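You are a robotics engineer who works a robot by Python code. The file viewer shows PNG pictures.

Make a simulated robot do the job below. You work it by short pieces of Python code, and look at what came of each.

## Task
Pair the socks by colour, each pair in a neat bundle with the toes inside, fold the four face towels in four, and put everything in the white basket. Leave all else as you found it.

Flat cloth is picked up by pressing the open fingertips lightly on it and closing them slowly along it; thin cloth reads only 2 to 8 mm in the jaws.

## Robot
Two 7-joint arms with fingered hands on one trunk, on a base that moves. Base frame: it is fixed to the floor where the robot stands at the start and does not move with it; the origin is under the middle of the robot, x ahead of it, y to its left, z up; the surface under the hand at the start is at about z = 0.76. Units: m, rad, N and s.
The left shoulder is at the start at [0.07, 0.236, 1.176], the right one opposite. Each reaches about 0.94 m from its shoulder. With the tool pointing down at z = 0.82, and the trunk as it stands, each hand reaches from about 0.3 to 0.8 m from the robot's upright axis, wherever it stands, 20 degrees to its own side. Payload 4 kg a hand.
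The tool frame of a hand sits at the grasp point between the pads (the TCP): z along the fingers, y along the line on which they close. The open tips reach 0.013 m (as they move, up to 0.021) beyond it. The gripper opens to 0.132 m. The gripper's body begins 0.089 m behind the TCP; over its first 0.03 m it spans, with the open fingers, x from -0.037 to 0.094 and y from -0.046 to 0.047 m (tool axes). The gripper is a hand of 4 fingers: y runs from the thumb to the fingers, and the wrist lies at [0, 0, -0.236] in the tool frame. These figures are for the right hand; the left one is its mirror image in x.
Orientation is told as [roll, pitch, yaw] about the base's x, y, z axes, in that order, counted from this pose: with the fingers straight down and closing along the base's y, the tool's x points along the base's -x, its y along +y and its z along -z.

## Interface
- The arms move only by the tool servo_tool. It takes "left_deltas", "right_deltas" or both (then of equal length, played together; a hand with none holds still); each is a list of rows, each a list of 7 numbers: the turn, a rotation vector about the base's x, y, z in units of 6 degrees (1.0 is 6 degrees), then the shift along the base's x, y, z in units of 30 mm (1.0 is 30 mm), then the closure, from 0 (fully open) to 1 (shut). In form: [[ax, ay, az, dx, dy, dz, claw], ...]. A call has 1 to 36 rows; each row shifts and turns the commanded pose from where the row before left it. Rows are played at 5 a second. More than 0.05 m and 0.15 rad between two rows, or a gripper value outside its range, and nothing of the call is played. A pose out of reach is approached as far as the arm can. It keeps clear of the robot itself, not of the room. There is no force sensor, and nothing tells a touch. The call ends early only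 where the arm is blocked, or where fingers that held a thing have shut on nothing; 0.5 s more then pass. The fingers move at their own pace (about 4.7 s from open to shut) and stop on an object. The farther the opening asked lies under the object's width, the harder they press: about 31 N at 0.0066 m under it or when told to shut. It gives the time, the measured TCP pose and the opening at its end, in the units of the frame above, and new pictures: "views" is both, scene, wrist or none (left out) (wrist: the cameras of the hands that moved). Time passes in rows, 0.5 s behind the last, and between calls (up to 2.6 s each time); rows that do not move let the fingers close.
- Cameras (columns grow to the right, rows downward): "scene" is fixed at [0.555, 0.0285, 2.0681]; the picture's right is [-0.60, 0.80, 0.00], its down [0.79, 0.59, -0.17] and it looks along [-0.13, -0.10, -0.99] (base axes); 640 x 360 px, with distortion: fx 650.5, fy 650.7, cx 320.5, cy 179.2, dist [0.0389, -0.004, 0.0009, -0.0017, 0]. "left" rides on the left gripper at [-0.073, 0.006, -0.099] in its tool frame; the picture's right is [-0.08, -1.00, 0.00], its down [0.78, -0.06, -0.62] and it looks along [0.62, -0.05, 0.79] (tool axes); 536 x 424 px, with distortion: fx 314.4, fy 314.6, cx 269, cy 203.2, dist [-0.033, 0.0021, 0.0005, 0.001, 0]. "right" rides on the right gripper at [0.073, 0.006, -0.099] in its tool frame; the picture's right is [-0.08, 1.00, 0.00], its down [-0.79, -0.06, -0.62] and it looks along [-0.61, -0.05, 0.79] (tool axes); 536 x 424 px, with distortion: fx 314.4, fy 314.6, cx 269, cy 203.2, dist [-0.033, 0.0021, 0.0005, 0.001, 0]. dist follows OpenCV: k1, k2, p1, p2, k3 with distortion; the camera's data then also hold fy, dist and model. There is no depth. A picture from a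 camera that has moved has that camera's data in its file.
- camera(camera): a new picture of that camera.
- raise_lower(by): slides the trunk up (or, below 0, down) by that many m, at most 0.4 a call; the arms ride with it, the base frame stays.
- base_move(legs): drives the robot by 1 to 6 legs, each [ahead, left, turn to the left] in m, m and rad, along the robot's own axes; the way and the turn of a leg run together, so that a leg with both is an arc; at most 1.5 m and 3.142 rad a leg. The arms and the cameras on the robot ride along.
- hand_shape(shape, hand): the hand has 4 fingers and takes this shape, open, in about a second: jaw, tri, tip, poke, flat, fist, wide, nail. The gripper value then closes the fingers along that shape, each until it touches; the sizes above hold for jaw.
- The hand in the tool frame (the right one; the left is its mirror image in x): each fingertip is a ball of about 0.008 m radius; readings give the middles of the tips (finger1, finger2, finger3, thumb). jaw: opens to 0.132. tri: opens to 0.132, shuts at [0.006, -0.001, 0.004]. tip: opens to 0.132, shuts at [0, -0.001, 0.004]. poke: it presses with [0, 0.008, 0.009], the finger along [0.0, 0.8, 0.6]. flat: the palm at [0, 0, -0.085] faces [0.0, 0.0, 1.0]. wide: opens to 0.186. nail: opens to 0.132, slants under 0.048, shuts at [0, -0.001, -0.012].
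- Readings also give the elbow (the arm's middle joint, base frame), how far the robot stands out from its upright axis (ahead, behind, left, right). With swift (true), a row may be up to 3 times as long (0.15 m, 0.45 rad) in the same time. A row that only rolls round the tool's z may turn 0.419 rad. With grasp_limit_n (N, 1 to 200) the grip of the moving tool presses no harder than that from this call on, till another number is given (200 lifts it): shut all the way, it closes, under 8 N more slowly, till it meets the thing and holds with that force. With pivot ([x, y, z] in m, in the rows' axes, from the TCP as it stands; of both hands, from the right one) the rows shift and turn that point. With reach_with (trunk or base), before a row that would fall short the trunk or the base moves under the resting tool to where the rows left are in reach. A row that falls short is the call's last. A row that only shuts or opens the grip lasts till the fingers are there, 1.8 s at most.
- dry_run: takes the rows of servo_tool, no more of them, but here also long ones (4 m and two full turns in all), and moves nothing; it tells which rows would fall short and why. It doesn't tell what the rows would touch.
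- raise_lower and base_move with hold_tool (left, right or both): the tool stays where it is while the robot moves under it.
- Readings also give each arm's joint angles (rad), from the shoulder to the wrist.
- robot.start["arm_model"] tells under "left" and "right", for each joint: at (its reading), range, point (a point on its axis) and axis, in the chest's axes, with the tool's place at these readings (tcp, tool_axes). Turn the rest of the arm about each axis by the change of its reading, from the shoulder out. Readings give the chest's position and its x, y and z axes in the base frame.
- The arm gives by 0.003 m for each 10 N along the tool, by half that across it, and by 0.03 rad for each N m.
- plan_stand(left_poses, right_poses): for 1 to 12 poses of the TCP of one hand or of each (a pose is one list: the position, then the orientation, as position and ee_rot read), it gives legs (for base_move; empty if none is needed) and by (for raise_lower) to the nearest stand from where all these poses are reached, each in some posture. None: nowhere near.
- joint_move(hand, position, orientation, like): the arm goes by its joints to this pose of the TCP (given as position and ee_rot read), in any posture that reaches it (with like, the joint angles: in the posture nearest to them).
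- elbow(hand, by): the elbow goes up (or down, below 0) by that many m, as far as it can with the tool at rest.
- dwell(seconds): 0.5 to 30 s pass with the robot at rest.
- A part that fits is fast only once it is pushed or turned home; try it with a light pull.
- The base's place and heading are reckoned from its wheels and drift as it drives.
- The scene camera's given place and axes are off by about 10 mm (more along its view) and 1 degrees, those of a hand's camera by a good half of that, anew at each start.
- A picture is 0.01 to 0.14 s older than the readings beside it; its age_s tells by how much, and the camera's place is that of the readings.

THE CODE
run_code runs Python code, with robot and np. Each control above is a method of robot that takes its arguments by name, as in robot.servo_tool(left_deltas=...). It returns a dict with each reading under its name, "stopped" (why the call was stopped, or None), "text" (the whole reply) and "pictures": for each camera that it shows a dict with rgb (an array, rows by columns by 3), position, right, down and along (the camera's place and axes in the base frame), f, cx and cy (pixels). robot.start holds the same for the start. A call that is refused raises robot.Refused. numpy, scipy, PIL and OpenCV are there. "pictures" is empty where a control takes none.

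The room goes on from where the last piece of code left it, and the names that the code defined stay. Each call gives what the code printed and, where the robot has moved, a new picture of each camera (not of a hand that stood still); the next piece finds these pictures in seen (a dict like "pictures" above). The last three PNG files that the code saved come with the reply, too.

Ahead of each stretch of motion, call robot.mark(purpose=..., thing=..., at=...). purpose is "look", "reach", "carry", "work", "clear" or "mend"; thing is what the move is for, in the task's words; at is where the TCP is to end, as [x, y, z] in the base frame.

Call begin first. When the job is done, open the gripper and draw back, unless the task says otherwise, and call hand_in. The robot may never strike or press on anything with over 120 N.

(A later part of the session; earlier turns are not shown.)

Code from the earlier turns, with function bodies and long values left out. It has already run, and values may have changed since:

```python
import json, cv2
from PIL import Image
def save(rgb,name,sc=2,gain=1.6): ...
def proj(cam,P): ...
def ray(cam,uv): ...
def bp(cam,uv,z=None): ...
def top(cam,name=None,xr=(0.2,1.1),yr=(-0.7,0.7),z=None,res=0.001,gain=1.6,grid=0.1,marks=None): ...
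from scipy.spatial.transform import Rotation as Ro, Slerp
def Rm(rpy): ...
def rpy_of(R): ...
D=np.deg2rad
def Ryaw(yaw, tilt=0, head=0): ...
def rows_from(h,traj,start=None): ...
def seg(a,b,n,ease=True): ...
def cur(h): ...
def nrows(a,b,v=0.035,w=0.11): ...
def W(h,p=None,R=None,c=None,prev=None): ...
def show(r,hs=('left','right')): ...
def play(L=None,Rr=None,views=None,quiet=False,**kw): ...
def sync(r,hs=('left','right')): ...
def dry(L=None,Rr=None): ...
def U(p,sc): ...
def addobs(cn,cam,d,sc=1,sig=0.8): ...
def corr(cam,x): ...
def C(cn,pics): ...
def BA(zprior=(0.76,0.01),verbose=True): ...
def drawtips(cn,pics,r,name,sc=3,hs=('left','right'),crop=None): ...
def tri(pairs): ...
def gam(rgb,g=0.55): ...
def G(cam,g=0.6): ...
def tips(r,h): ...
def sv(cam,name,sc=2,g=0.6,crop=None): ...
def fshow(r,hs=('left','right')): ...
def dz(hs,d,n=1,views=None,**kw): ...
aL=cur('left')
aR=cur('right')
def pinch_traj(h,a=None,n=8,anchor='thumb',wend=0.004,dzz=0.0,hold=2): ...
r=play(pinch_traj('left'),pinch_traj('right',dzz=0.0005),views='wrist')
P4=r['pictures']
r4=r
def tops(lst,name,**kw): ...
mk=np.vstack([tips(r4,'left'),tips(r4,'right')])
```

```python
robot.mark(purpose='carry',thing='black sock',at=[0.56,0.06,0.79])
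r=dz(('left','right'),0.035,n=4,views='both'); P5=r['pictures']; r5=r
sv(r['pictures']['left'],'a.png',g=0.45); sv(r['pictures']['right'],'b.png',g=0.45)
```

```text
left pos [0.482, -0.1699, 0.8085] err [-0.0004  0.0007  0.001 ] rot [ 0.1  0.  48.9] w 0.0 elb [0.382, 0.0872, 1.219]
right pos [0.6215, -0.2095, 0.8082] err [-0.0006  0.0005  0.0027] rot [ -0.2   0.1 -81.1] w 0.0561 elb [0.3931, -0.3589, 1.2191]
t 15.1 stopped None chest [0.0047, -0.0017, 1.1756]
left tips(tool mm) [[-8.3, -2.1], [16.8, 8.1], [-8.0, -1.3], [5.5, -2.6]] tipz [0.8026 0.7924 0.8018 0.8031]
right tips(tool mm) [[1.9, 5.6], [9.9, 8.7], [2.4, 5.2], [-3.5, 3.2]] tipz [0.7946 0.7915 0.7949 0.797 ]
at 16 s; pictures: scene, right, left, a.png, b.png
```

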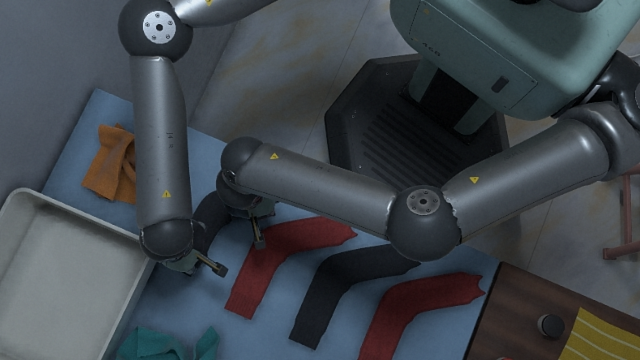

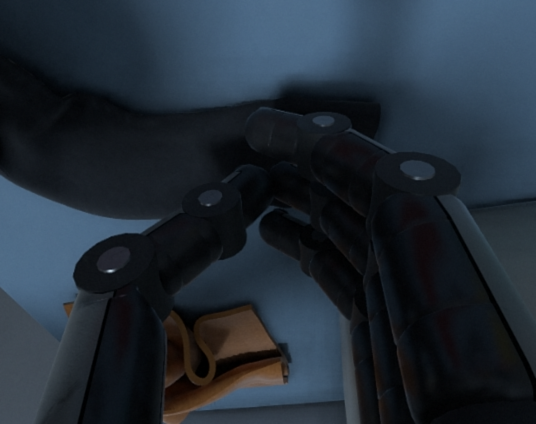

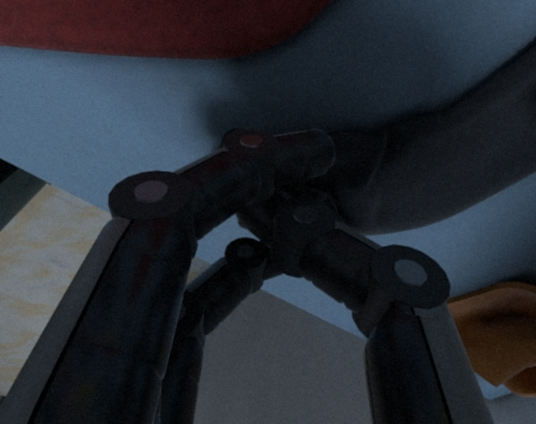

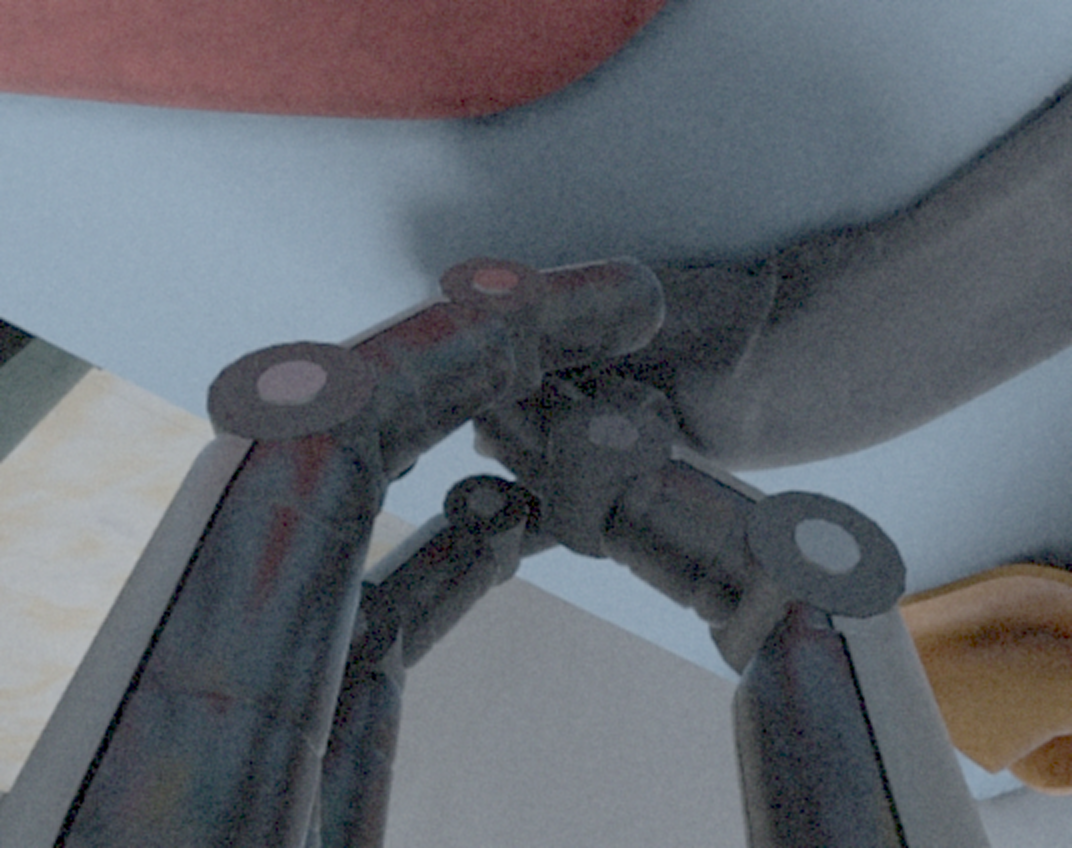

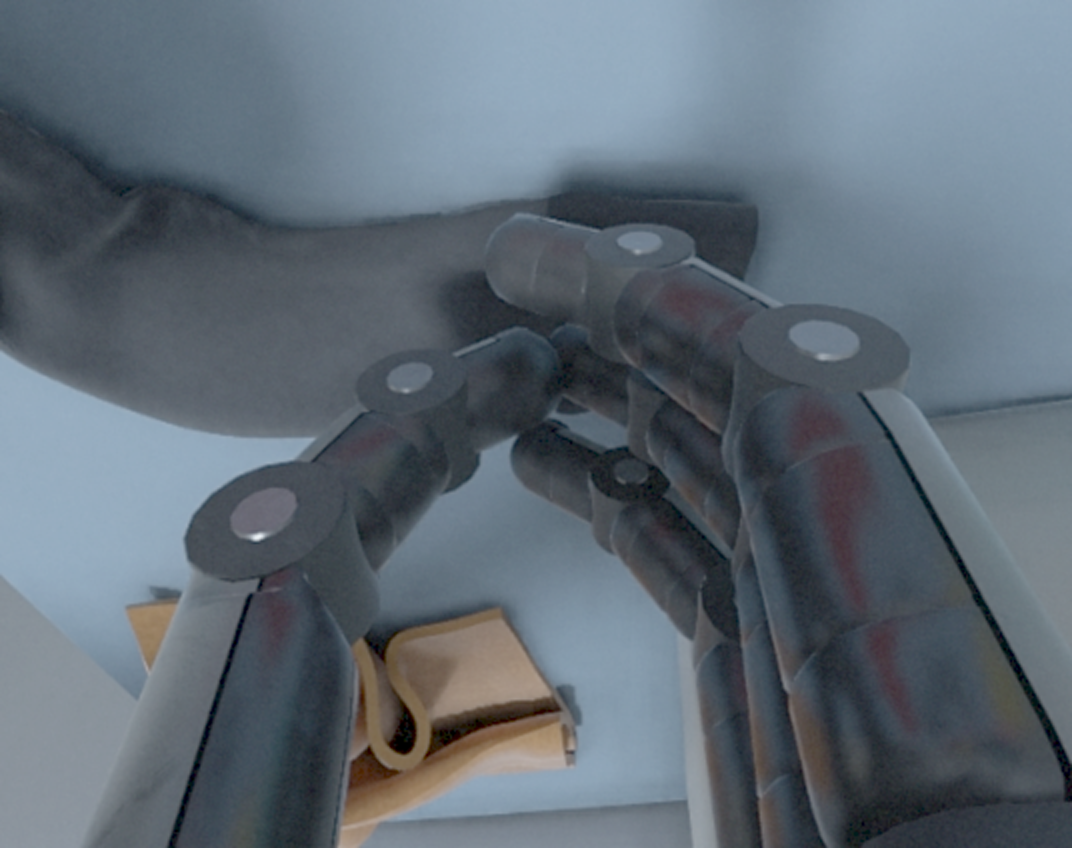

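```python
def grab(cn,n=6):
    ps=[robot.camera(camera=cn)['pictures'][cn] for _ in range(n)]
    c=dict(ps[-1]); c['rgb']=np.mean([p['rgb'].astype(np.float32) for p in ps],0); return c
def grabs(cs=('scene','left','right'),n=5): return {c:grab(c,n) for c in cs}
def sv2(cam,name,sc=3,lo=5,hi=70,crop=None,g=0.7):
    im=cam['rgb'].astype(np.float32)
    if crop: im=im[crop[1]:crop[3],crop[0]:crop[2]]
    im=(255*np.clip((im-lo)/(hi-lo),0,1)**g).astype(np.uint8)
    Image.fromarray(cv2.resize(im,None,fx=sc,fy=sc,interpolation=cv2.INTER_CUBIC)).save(name)
Q=grabs(n=6)
sv2(Q['left'],'a.png',crop=(130,50,536,320)); sv2(Q['scene'],'b.png',sc=5,crop=(140,140,330,320),hi=110)
print(robot.camera(camera='scene')['text'])
```

```text
taken
at 16 s; pictures: a.png, b.png
```

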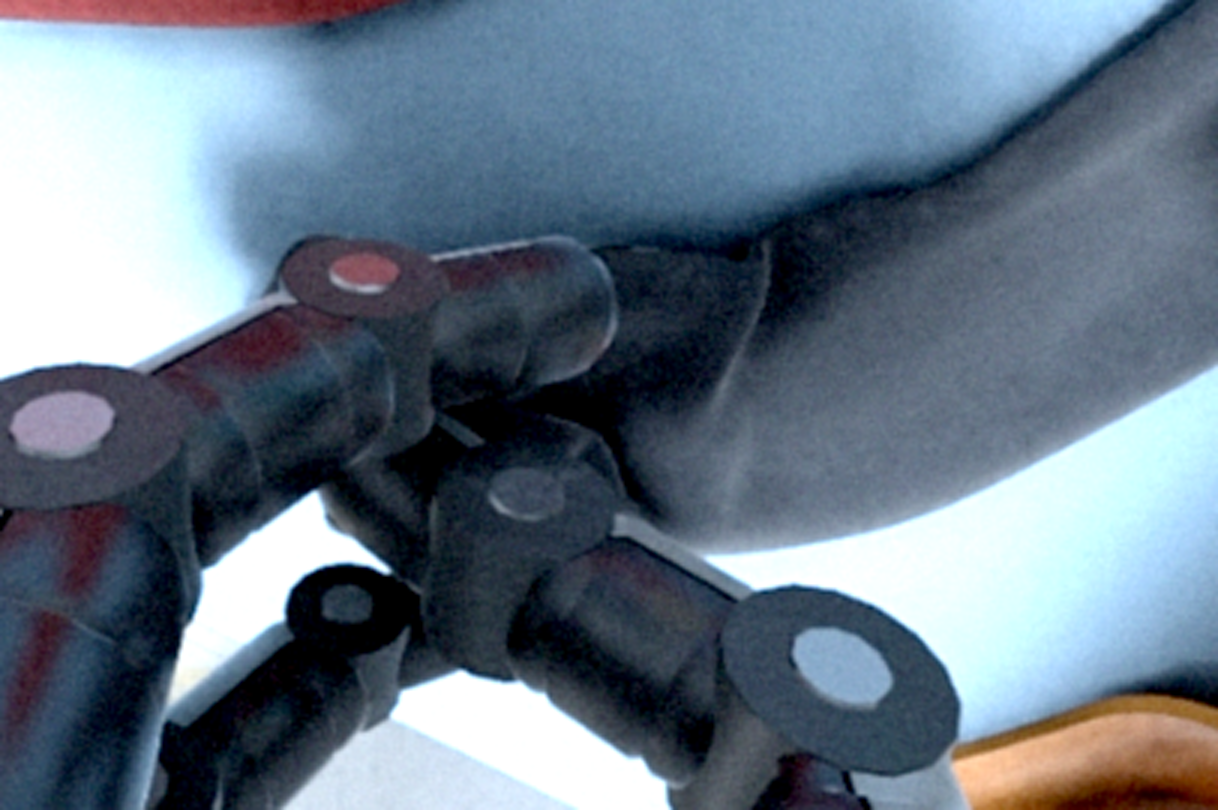

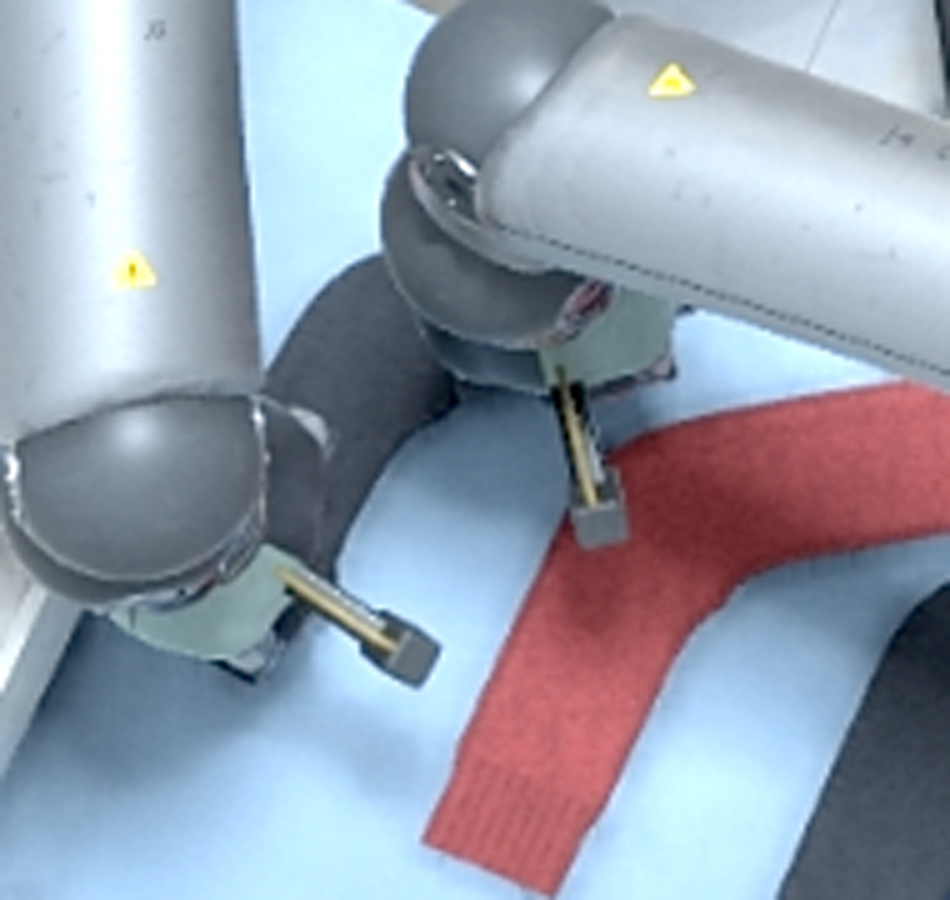

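```python
mk=np.vstack([tips(r5,'left'),tips(r5,'right')])
ZT=0.762
tops((('scene',Q),('right',Q),('left',Q)),'a.png',xr=(0.38,0.78),yr=(-0.33,-0.03),res=0.0006,grid=0.05,marks=mk,g=0.45)
print(r5['text'])
```

```text
t: 15.1
left_position: [0.482, -0.1699, 0.8085]
left_ee_rot: [0.002, 0.0, 0.854]
left_gripper_width: 0.0
left_shape: jaw
left_fingertips: [[-0.0232, -0.0083, -0.0021], [0.0002, 0.0168, 0.0081], [0.0227, -0.008, -0.0013], [0.0001, 0.0055, -0.0026]]
left_joint angles: [1.752, -0.361, -2.026, 1.176, -1.145, 0.347, -0.714]
left_elbow: [0.382, 0.0872, 1.219]
right_position: [0.6215, -0.2095, 0.8082]
right_ee_rot: [-0.004, 0.002, -1.415]
right_gripper_width: 0.0561
right_shape: jaw
right_fingertips: [[0.0225, 0.0019, 0.0056], [-0.0005, 0.0099, 0.0087], [-0.0233, 0.0024, 0.0052], [-0.0001, -0.0035, 0.0032]]
right_joint angles: [1.751, 0.442, -2.091, 1.318, -1.178, 0.265, 2.304]
right_elbow: [0.3931, -0.3589, 1.2191]
left joints allow a turn about the tool's z of: [2.443, -3.84]
right joints allow a turn about the tool's z of: [0.873, -5.411]
trunk travel left (down, up): [-0.655, 0.285]
robot x, y, heading: [0.0011, 0.0014, 0.001]
stands out: [0.68, 0.29, 0.31, 0.44]
chest position: [0.0047, -0.0017, 1.1756]
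chest axes: [[1.0, 0.0, -0.0042], [0.0, 1.0, 0.0014], [0.0042, -0.0014, 1.0]]
at 16 s; pictures: x.png, a.png
```

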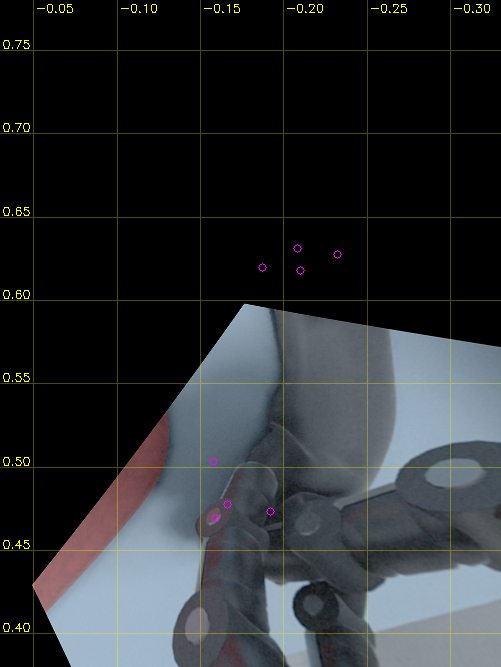

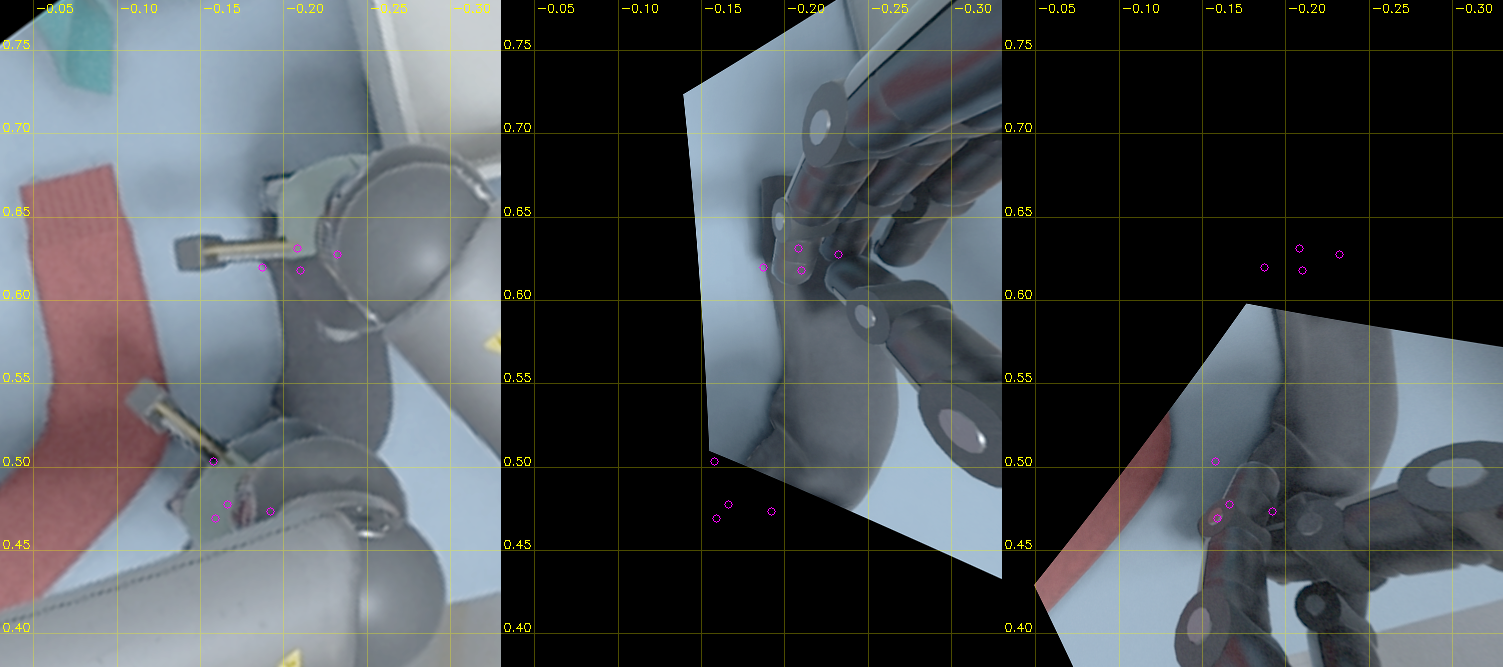

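```python
def RT(yaw,th=3,tilt=0,head=0): return Ryaw(yaw,tilt,head)@Ro.from_rotvec([-D(th),0,0]).as_matrix()
robot.mark(purpose='mend',thing='black sock',at=[0.627,-0.219,0.775])
a=cur('right'); b=W('right',[0.627,-0.219,0.80],RT(-83),0.66); c=W('right',[0.627,-0.219,0.769],prev=b)
t=seg(a,b,8)+seg(b,c,4)
r=play(Rr=t,grasp_limit_n=12,views='wrist'); fshow(r,('right',))
sv(r['pictures']['right'],'a.png',g=0.45)
```

```text
right pos [0.6257, -0.2186, 0.7748] err [-0.0013  0.0004  0.0058] rot [  2.4  -0.1 -83. ] w 0.0449 elb [0.3921, -0.3681, 1.1969]
t 18.9 stopped None chest [0.0037, -0.0014, 1.1758]
right tips(tool mm) [[30.6, 5.3], [29.8, 6.1], [31.3, 4.8], [-31.6, 3.0]] tipz [0.7627 0.762  0.7634 0.7625]
at 19 s; pictures: scene, right, a.png
```

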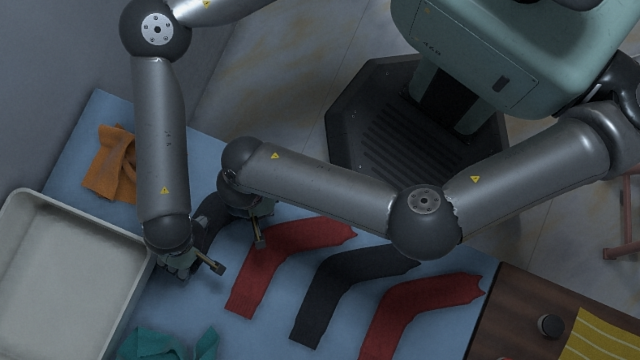

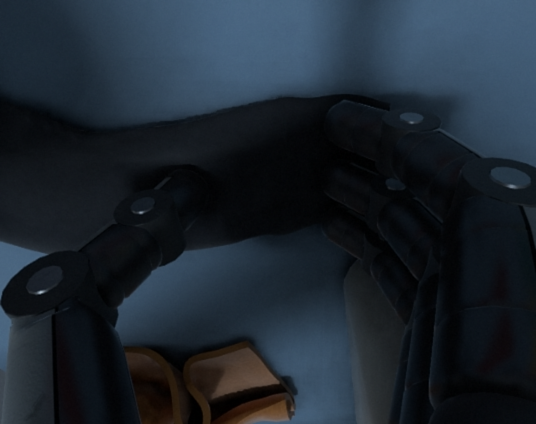

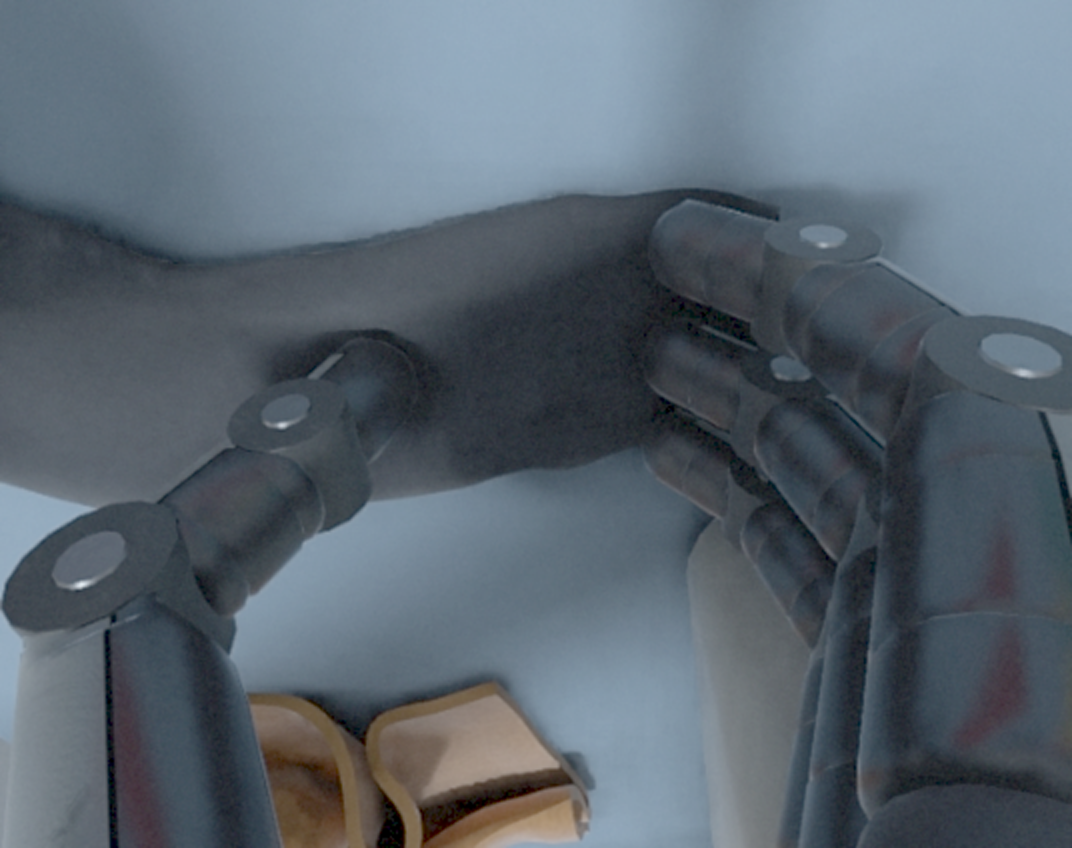

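```python
a=cur('right'); b=W('right',c=0.86)
r=play(Rr=seg(a,b,6,ease=False),views='wrist'); fshow(r,('right',))
sv2(grab('right',3),'a.png',crop=(100,50,450,300),hi=80)
```

```text
right pos [0.6261, -0.2184, 0.773] err [-0.0009  0.0006  0.004 ] rot [  2.8  -0.1 -83. ] w 0.0153 elb [0.3913, -0.3701, 1.196]
t 22.3 stopped None chest [0.0044, -0.0018, 1.1756]
right tips(tool mm) [[14.1, 3.7], [14.2, 4.2], [13.6, 4.0], [-10.5, 0.8]] tipz [0.7619 0.7615 0.7617 0.7637]
at 22 s; pictures: scene, right, a.png
```

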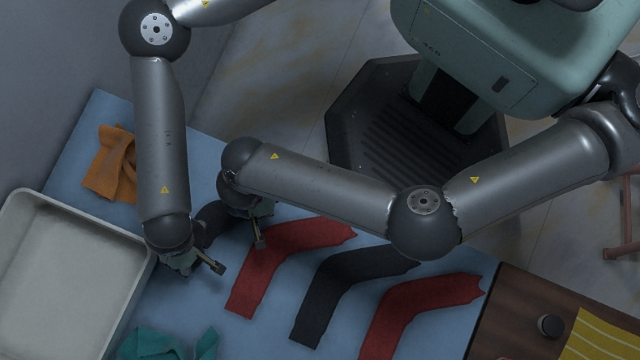

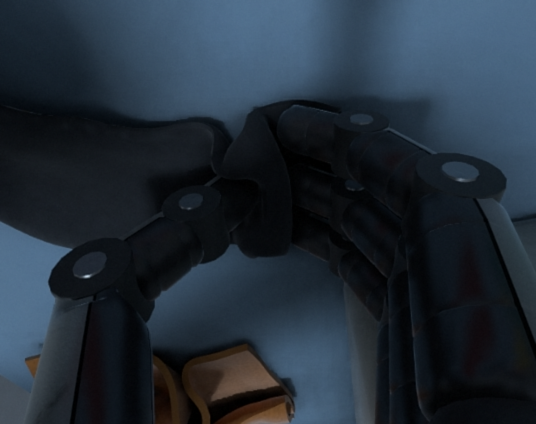

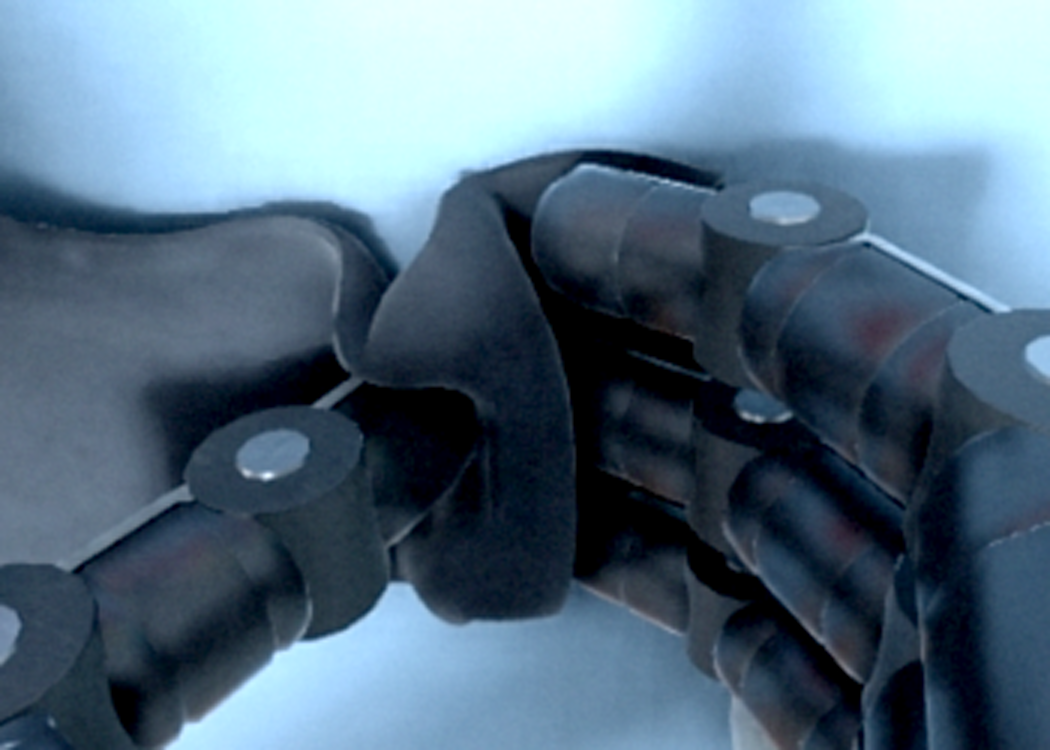

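```python
a=cur('right'); b=W('right',c=1.0)
r=play(Rr=seg(a,b,3,ease=False)+[b]*2); fshow(r,('right',))
robot.mark(purpose='carry',thing='black sock',at=[0.58,0.06,0.79])
aL=cur('left');aR=cur('right')
bL=W('left',[0.468,-0.150,0.865]); bR=W('right',[0.635,-0.200,0.865])
r=play(seg(aL,bL,5),seg(aR,bR,5)); fshow(r)
Q=grabs(n=4)
sv2(Q['left'],'a.png',sc=2,hi=90); sv2(Q['right'],'b.png',sc=2,hi=100); sv2(Q['scene'],'c.png',sc=5,crop=(140,140,330,320),hi=110)
```

```text
right pos [0.6259, -0.2184, 0.773] err [-0.0011  0.0006  0.004 ] rot [  2.8  -0.1 -83. ] w 0.0058 elb [0.3913, -0.3701, 1.196]
t 24.1 stopped None chest [0.0044, -0.0019, 1.1756]
right tips(tool mm) [[6.3, 2.7], [12.0, 5.4], [7.2, 3.2], [-6.2, 1.7]] tipz [0.7626 0.7602 0.7622 0.763 ]
left pos [0.4685, -0.15, 0.866] err [0.0005 0.     0.001 ] rot [ 0.1  0.  48.9] w 0.0 elb [0.3881, 0.118, 1.259]
right pos [0.634, -0.1999, 0.8674] err [-0.001   0.0001  0.0024] rot [  2.8   0.1 -83. ] w 0.0027 elb [0.3862, -0.3629, 1.2481]
t 25.6 stopped None chest [0.0049, -0.0017, 1.175]
left tips(tool mm) [[-15.1, -3.3], [19.5, 10.3], [-14.0, -2.3], [6.2, -0.2]] tipz [0.8613 0.8477 0.8603 0.8582]
right tips(tool mm) [[3.5, 3.1], [12.6, 6.3], [4.7, 2.5], [-4.8, 0.7]] tipz [0.8565 0.8537 0.8571 0.8585]
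at 26 s; pictures: scene, right, left, a.png, b.png, c.png
```

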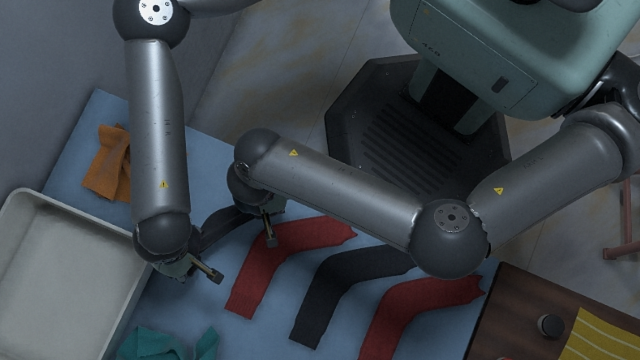

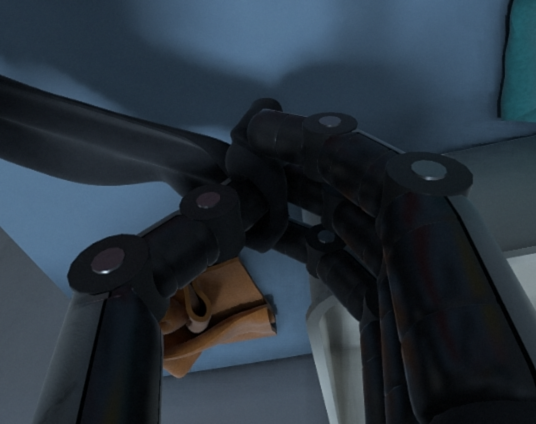

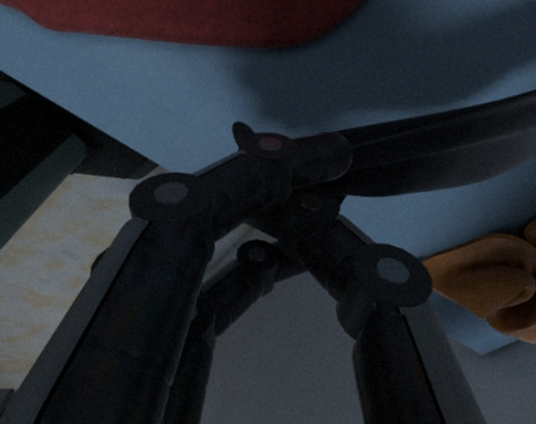

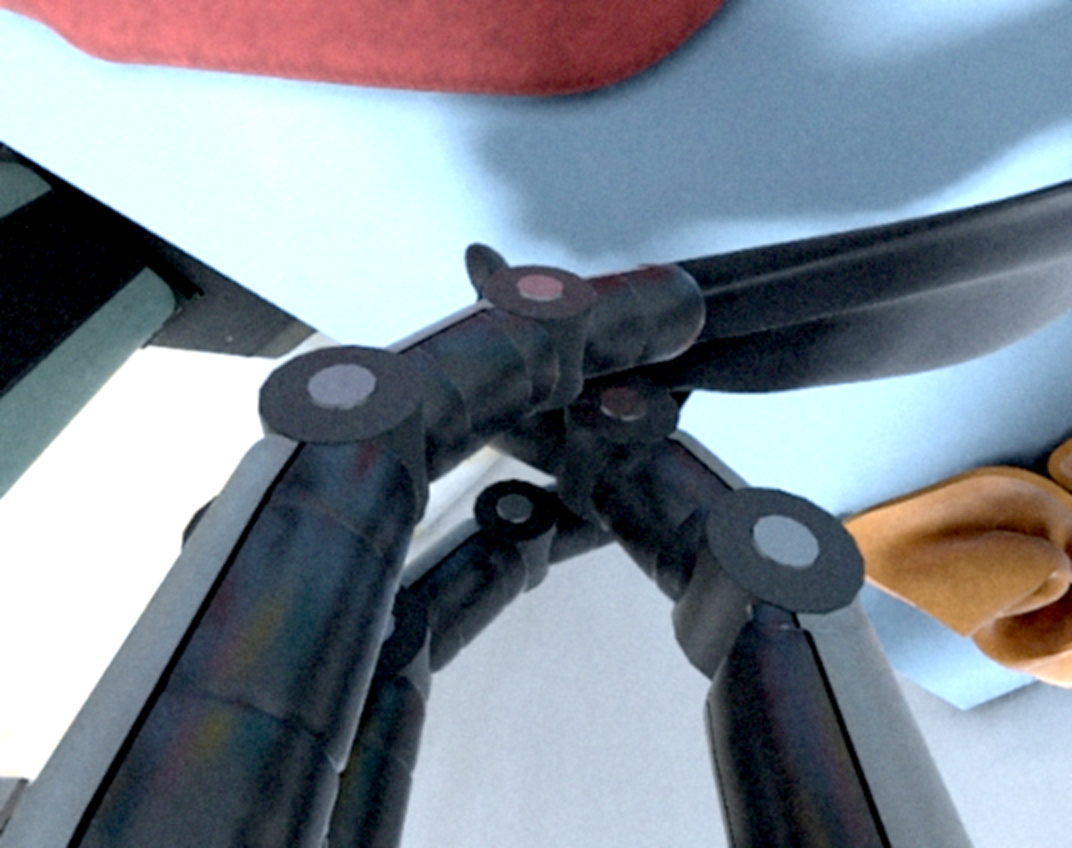

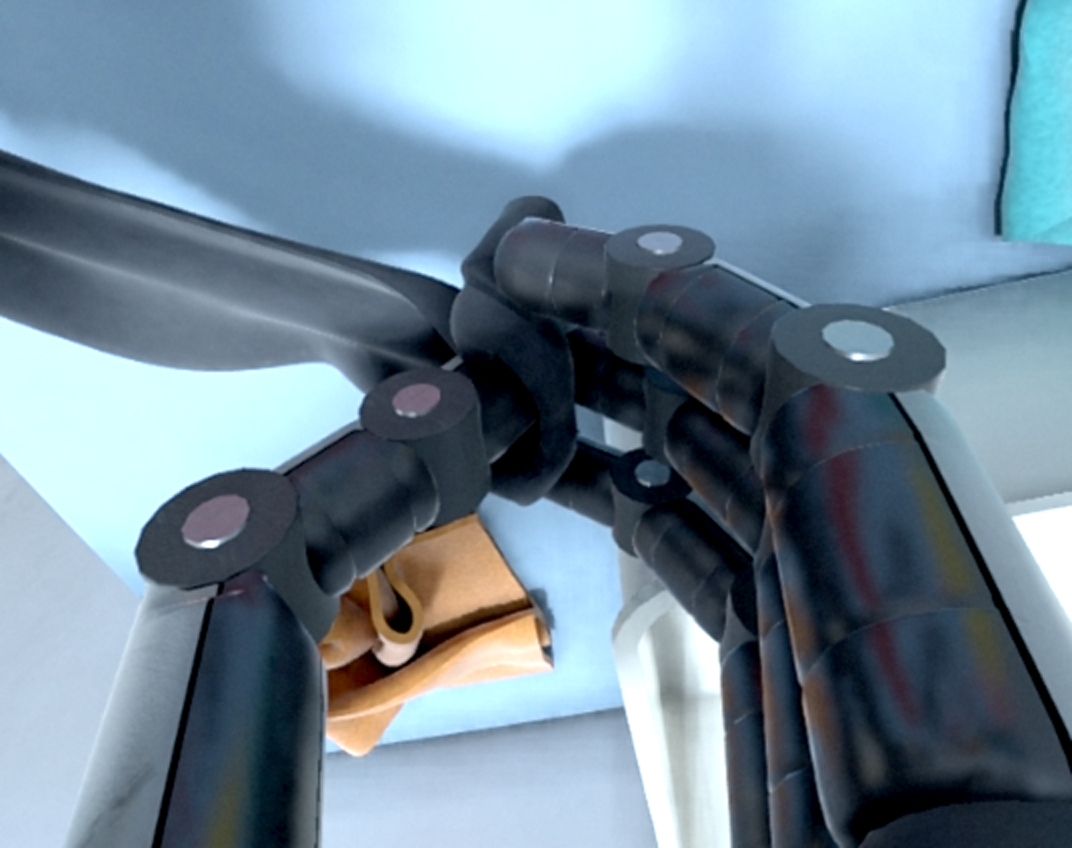

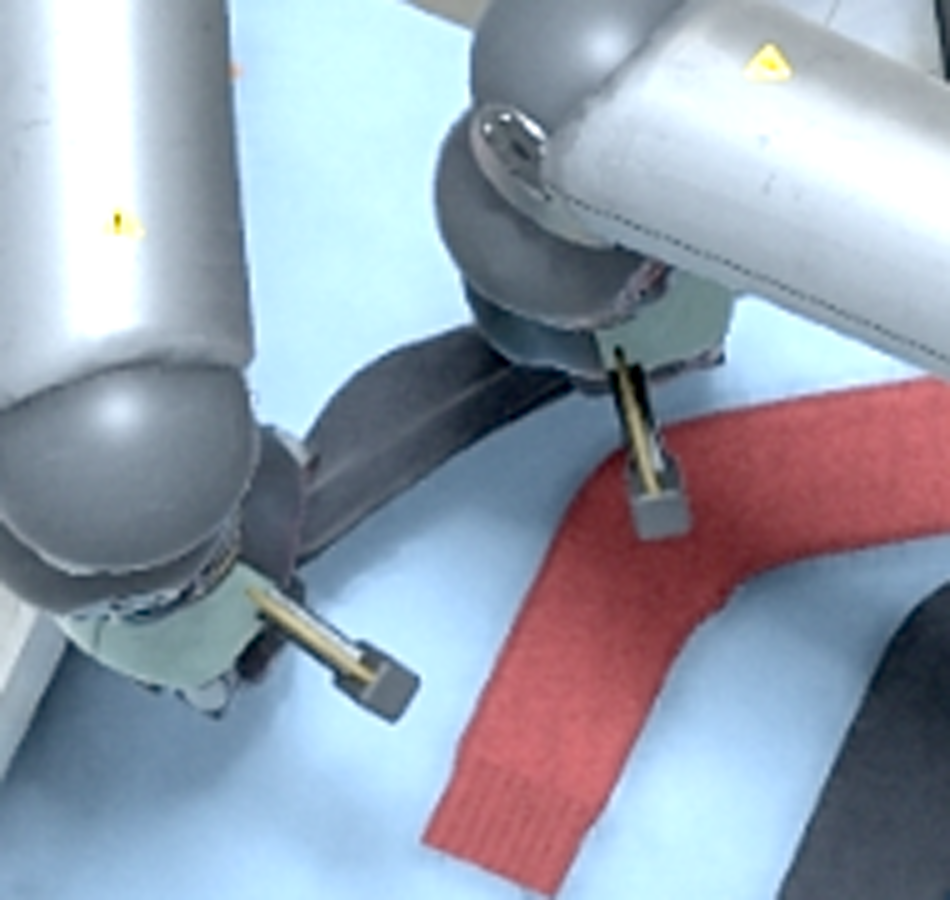

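```python
from scipy.interpolate import CubicSpline, PchipInterpolator
def path(a,wps,ns,ease=True):
    """smooth path through waypoints (p,R,c); ns = rows for each leg"""
    pts=[a]+list(wps); T=np.concatenate([[0],np.cumsum(ns)]).astype(float); N=int(T[-1])
    Pp=np.array([q[0] for q in pts])
    f=PchipInterpolator(T,Pp,axis=0) if len(pts)>2 else None
    if f is None: return seg(a,wps[0],N,ease)
    from scipy.interpolate import CubicHermiteSpline
    dv=f.derivative()(T); dv[0]=0.5*(Pp[1]-Pp[0])/ns[0]; dv[-1]=0.4*(Pp[-1]-Pp[-2])/ns[-1]
    f=CubicHermiteSpline(T,Pp,dv,axis=0)
    sl=Slerp(T,Ro.from_matrix([q[1] for q in pts])); cs=[q[2] for q in pts]
    return [(f(i),sl(i).as_matrix(),float(np.interp(i,T,cs))) for i in range(1,N+1)]
def chk(h,t):
    rr=np.array(rows_from(h,t)); return round(np.linalg.norm(rr[:,3:6],axis=1).max()*0.03,3), round(np.linalg.norm(rr[:,:3],axis=1).max()*D(6),3)
aL=cur('left');aR=cur('right')
eL=np.array([0.409,0.113,0.783]); eR=np.array([0.571,0.057,0.782])
off=np.array([0.007,-0.03,0.035])
tL=path(aL,[W('left',(aL[0]+eL)/2*[1,1,0]+[0,0,0.86]),W('left',eL+off),W('left',eL)],[5,4,4])
tR=path(aR,[W('right',(aR[0]+eR)/2*[1,1,0]+[0,0,0.86]),W('right',eR+off),W('right',eR)],[5,4,4])
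print(chk('left',tL),chk('right',tR),dry(tL,tR)['text'][:50])
r=play(tL,tR); fshow(r)
Q=grabs(n=4)
sv2(Q['left'],'a.png',sc=2,hi=90); sv2(Q['right'],'b.png',sc=2,hi=100); sv2(Q['scene'],'c.png',sc=5,crop=(260,180,460,360),hi=110)
```

```text
(np.float64(0.032), np.float64(0.0)) (np.float64(0.032), np.float64(0.0)) every row is in reach
left fingertips at the last 
left pos [0.4083, 0.1136, 0.7843] err [-0.0007  0.0006  0.0013] rot [ 0.  -0.2 49. ] w 0.0 elb [0.3901, 0.3629, 1.227]
right pos [0.5697, 0.0577, 0.7848] err [-0.0013  0.0007  0.0028] rot [  3.   0. -83.] w 0.0027 elb [0.414, -0.1799, 1.186]
t 29.6 stopped None chest [0.0047, 0.0012, 1.1747]
left tips(tool mm) [[-15.1, -3.3], [19.5, 10.3], [-14.0, -2.3], [5.9, 0.3]] tipz [0.7797 0.766  0.7785 0.776 ]
right tips(tool mm) [[3.5, 3.1], [12.6, 6.3], [4.7, 2.5], [-4.8, 0.7]] tipz [0.7739 0.7712 0.7745 0.7759]
at 30 s; pictures: scene, right, left, a.png, b.png, c.png
```

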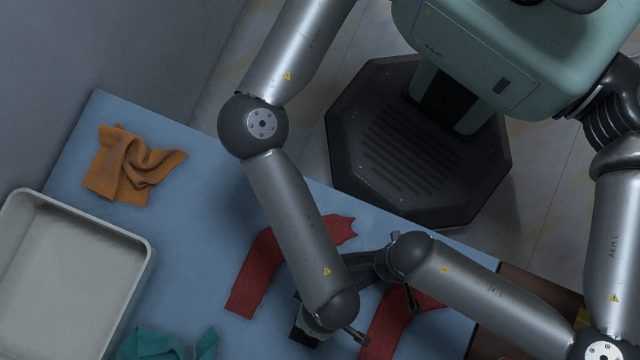

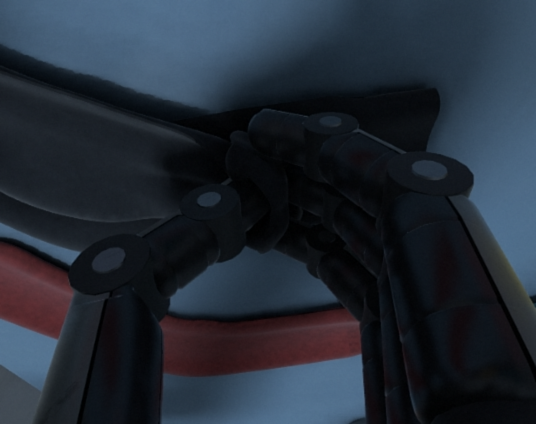

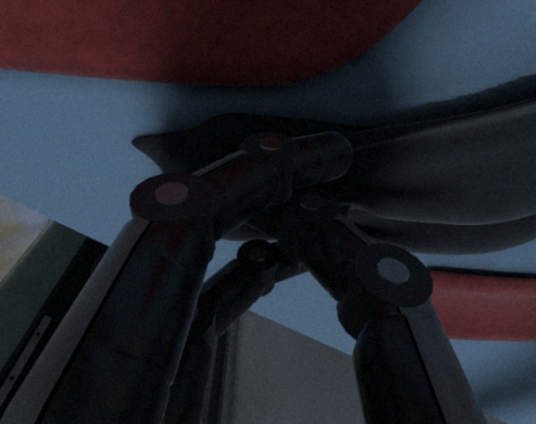

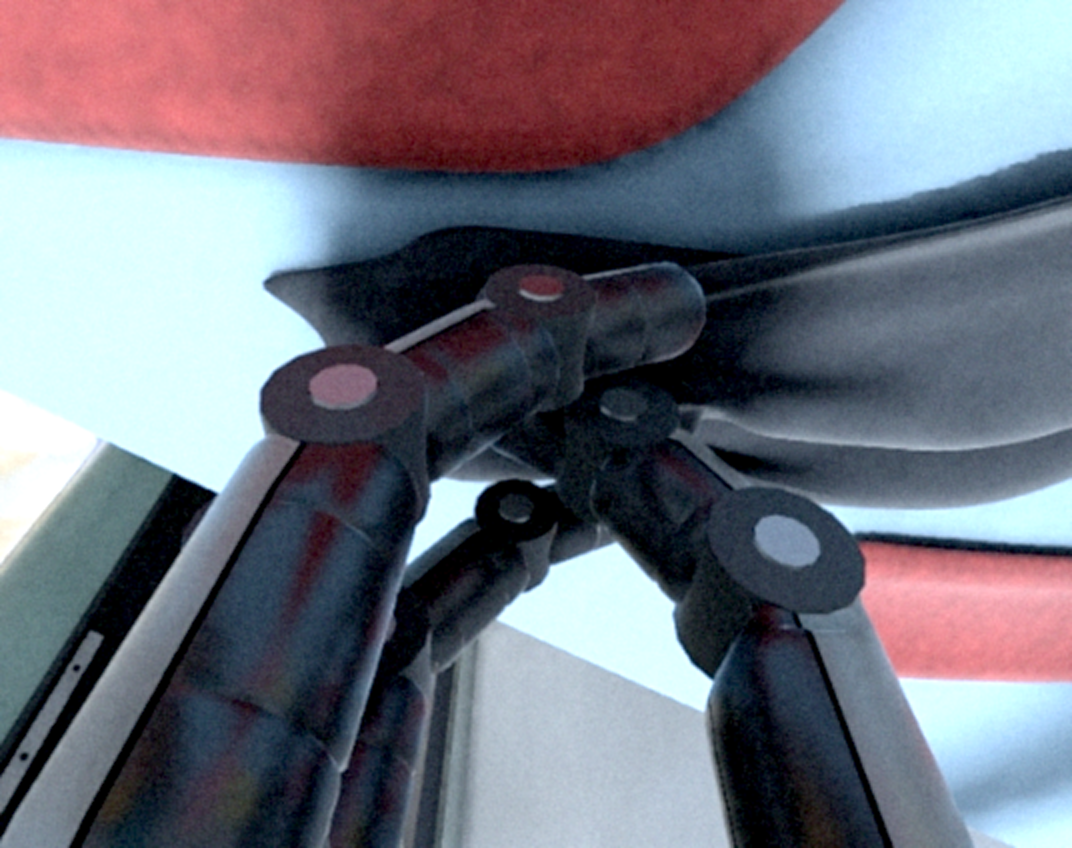

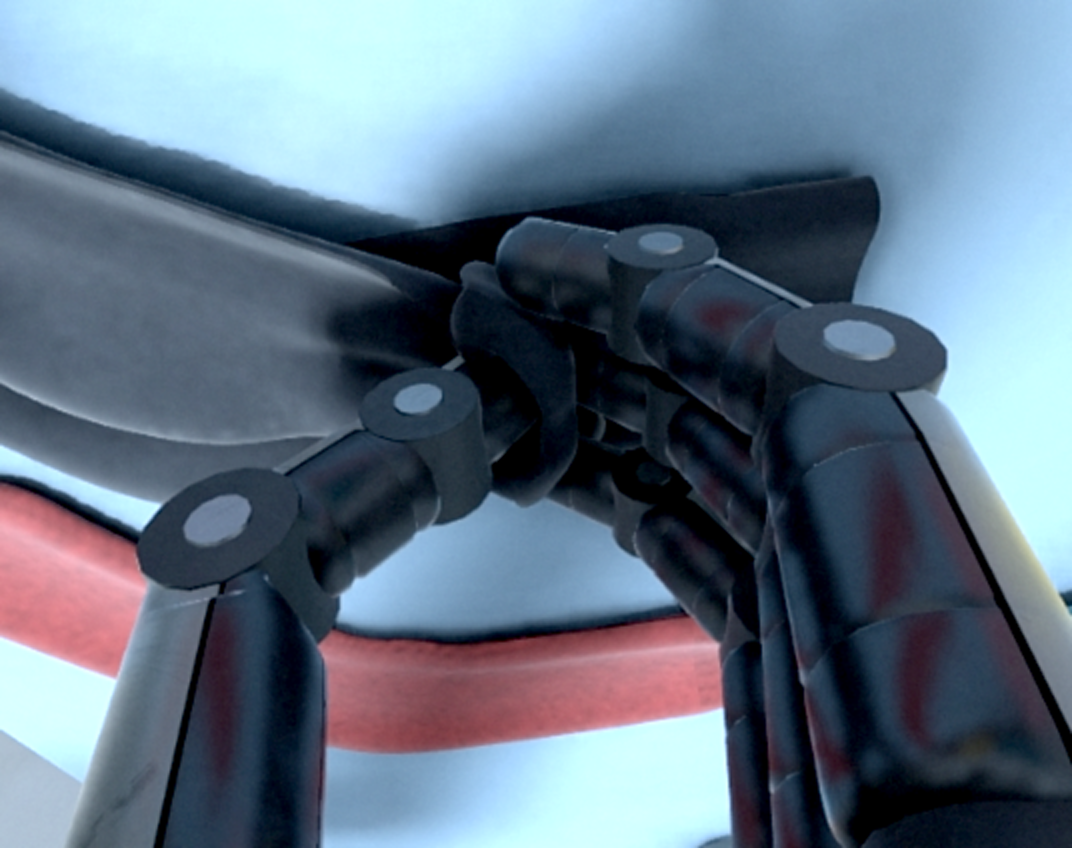

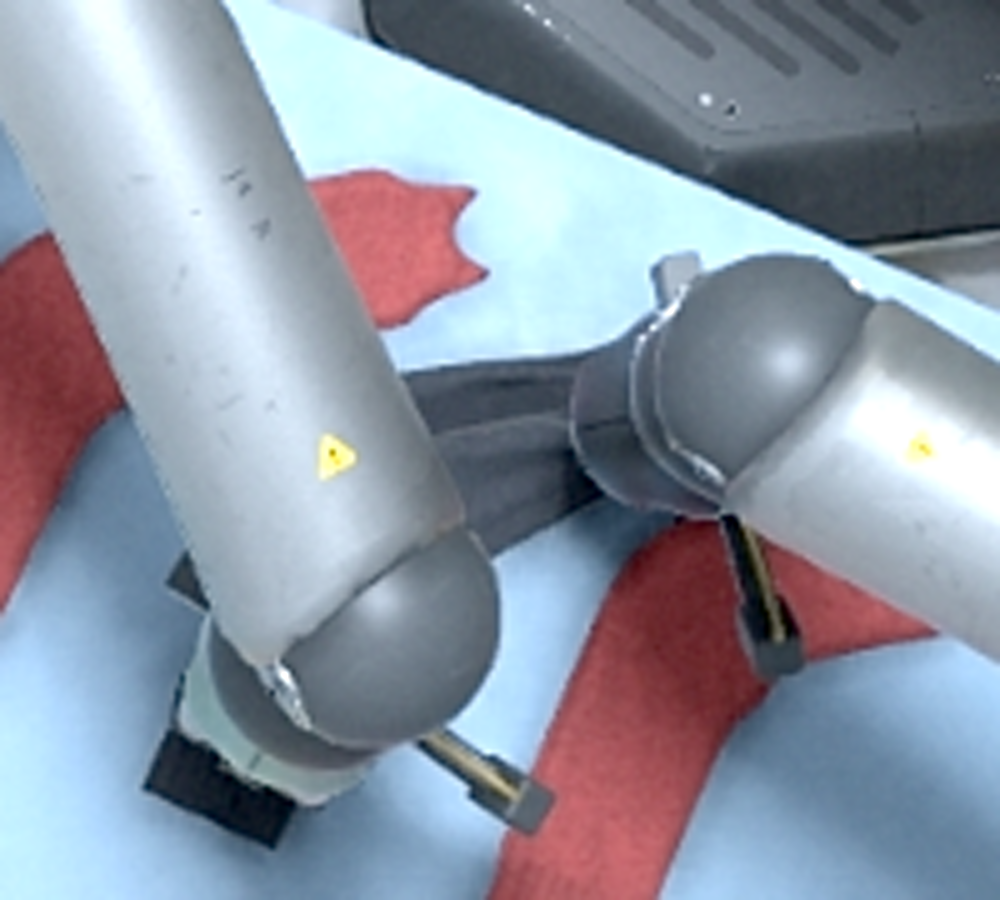

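```python
aL=cur('left');aR=cur('right')
bL=W('left',[0.415,0.104,0.783]); bR=W('right',[0.562,0.051,0.779])
play(seg(aL,bL,2),seg(aR,bR,2),quiet=True)
robot.mark(purpose='clear',thing='black sock',at=[0.60,0.05,0.85])
def release_traj(h,a=None,c=0.66,n=7,sg=1,up=0.004):
    a=a or cur(h); y=a[1][:,1].copy(); y[2]=0; y/=np.linalg.norm(y)
    b=(a[0]+sg*y*(0.132*(1-c))/2+np.array([0,0,up]),a[1],c)
    return seg(a,b,n,ease=False)
tL=release_traj('left'); tR=release_traj('right')
tL+=seg(tL[-1],W('left',[0.385,0.130,0.86],prev=tL[-1]),4); tR+=seg(tR[-1],W('right',[0.60,0.055,0.86],prev=tR[-1]),4)
r=play(tL,tR,grasp_limit_n=12); fshow(r)
Q=grabs(n=4)
sv2(Q['left'],'a.png',sc=2,hi=90); sv2(Q['right'],'b.png',sc=2,hi=100)
tops((('scene',Q),('right',Q),('left',Q)),'c.png',xr=(0.3,0.7),yr=(-0.06,0.24),res=0.0006,grid=0.05,g=0.45)
```

```text
left pos [0.3837, 0.1307, 0.8608] err [-0.0013  0.0007  0.0008] rot [ 0.  -0.1 48.5] w 0.0449 elb [0.3639, 0.3931, 1.2771]
right pos [0.599, 0.0565, 0.863] err [-0.001   0.0015  0.003 ] rot [  3.   0. -83.] w 0.0432 elb [0.4091, -0.1722, 1.23]
t 33.4 stopped None chest [0.0046, 0.0012, 1.1765]
left tips(tool mm) [[31.3, 5.1], [30.3, 4.9], [30.9, 5.1], [-30.7, 2.8]] tipz [0.8477 0.8479 0.8477 0.85  ]
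right tips(tool mm) [[29.7, 4.4], [29.9, 5.3], [30.2, 4.8], [-31.8, 3.8]] tipz [0.8521 0.8513 0.8518 0.8496]
at 33 s; pictures: scene, right, left, b.png, x.png, c.png
```

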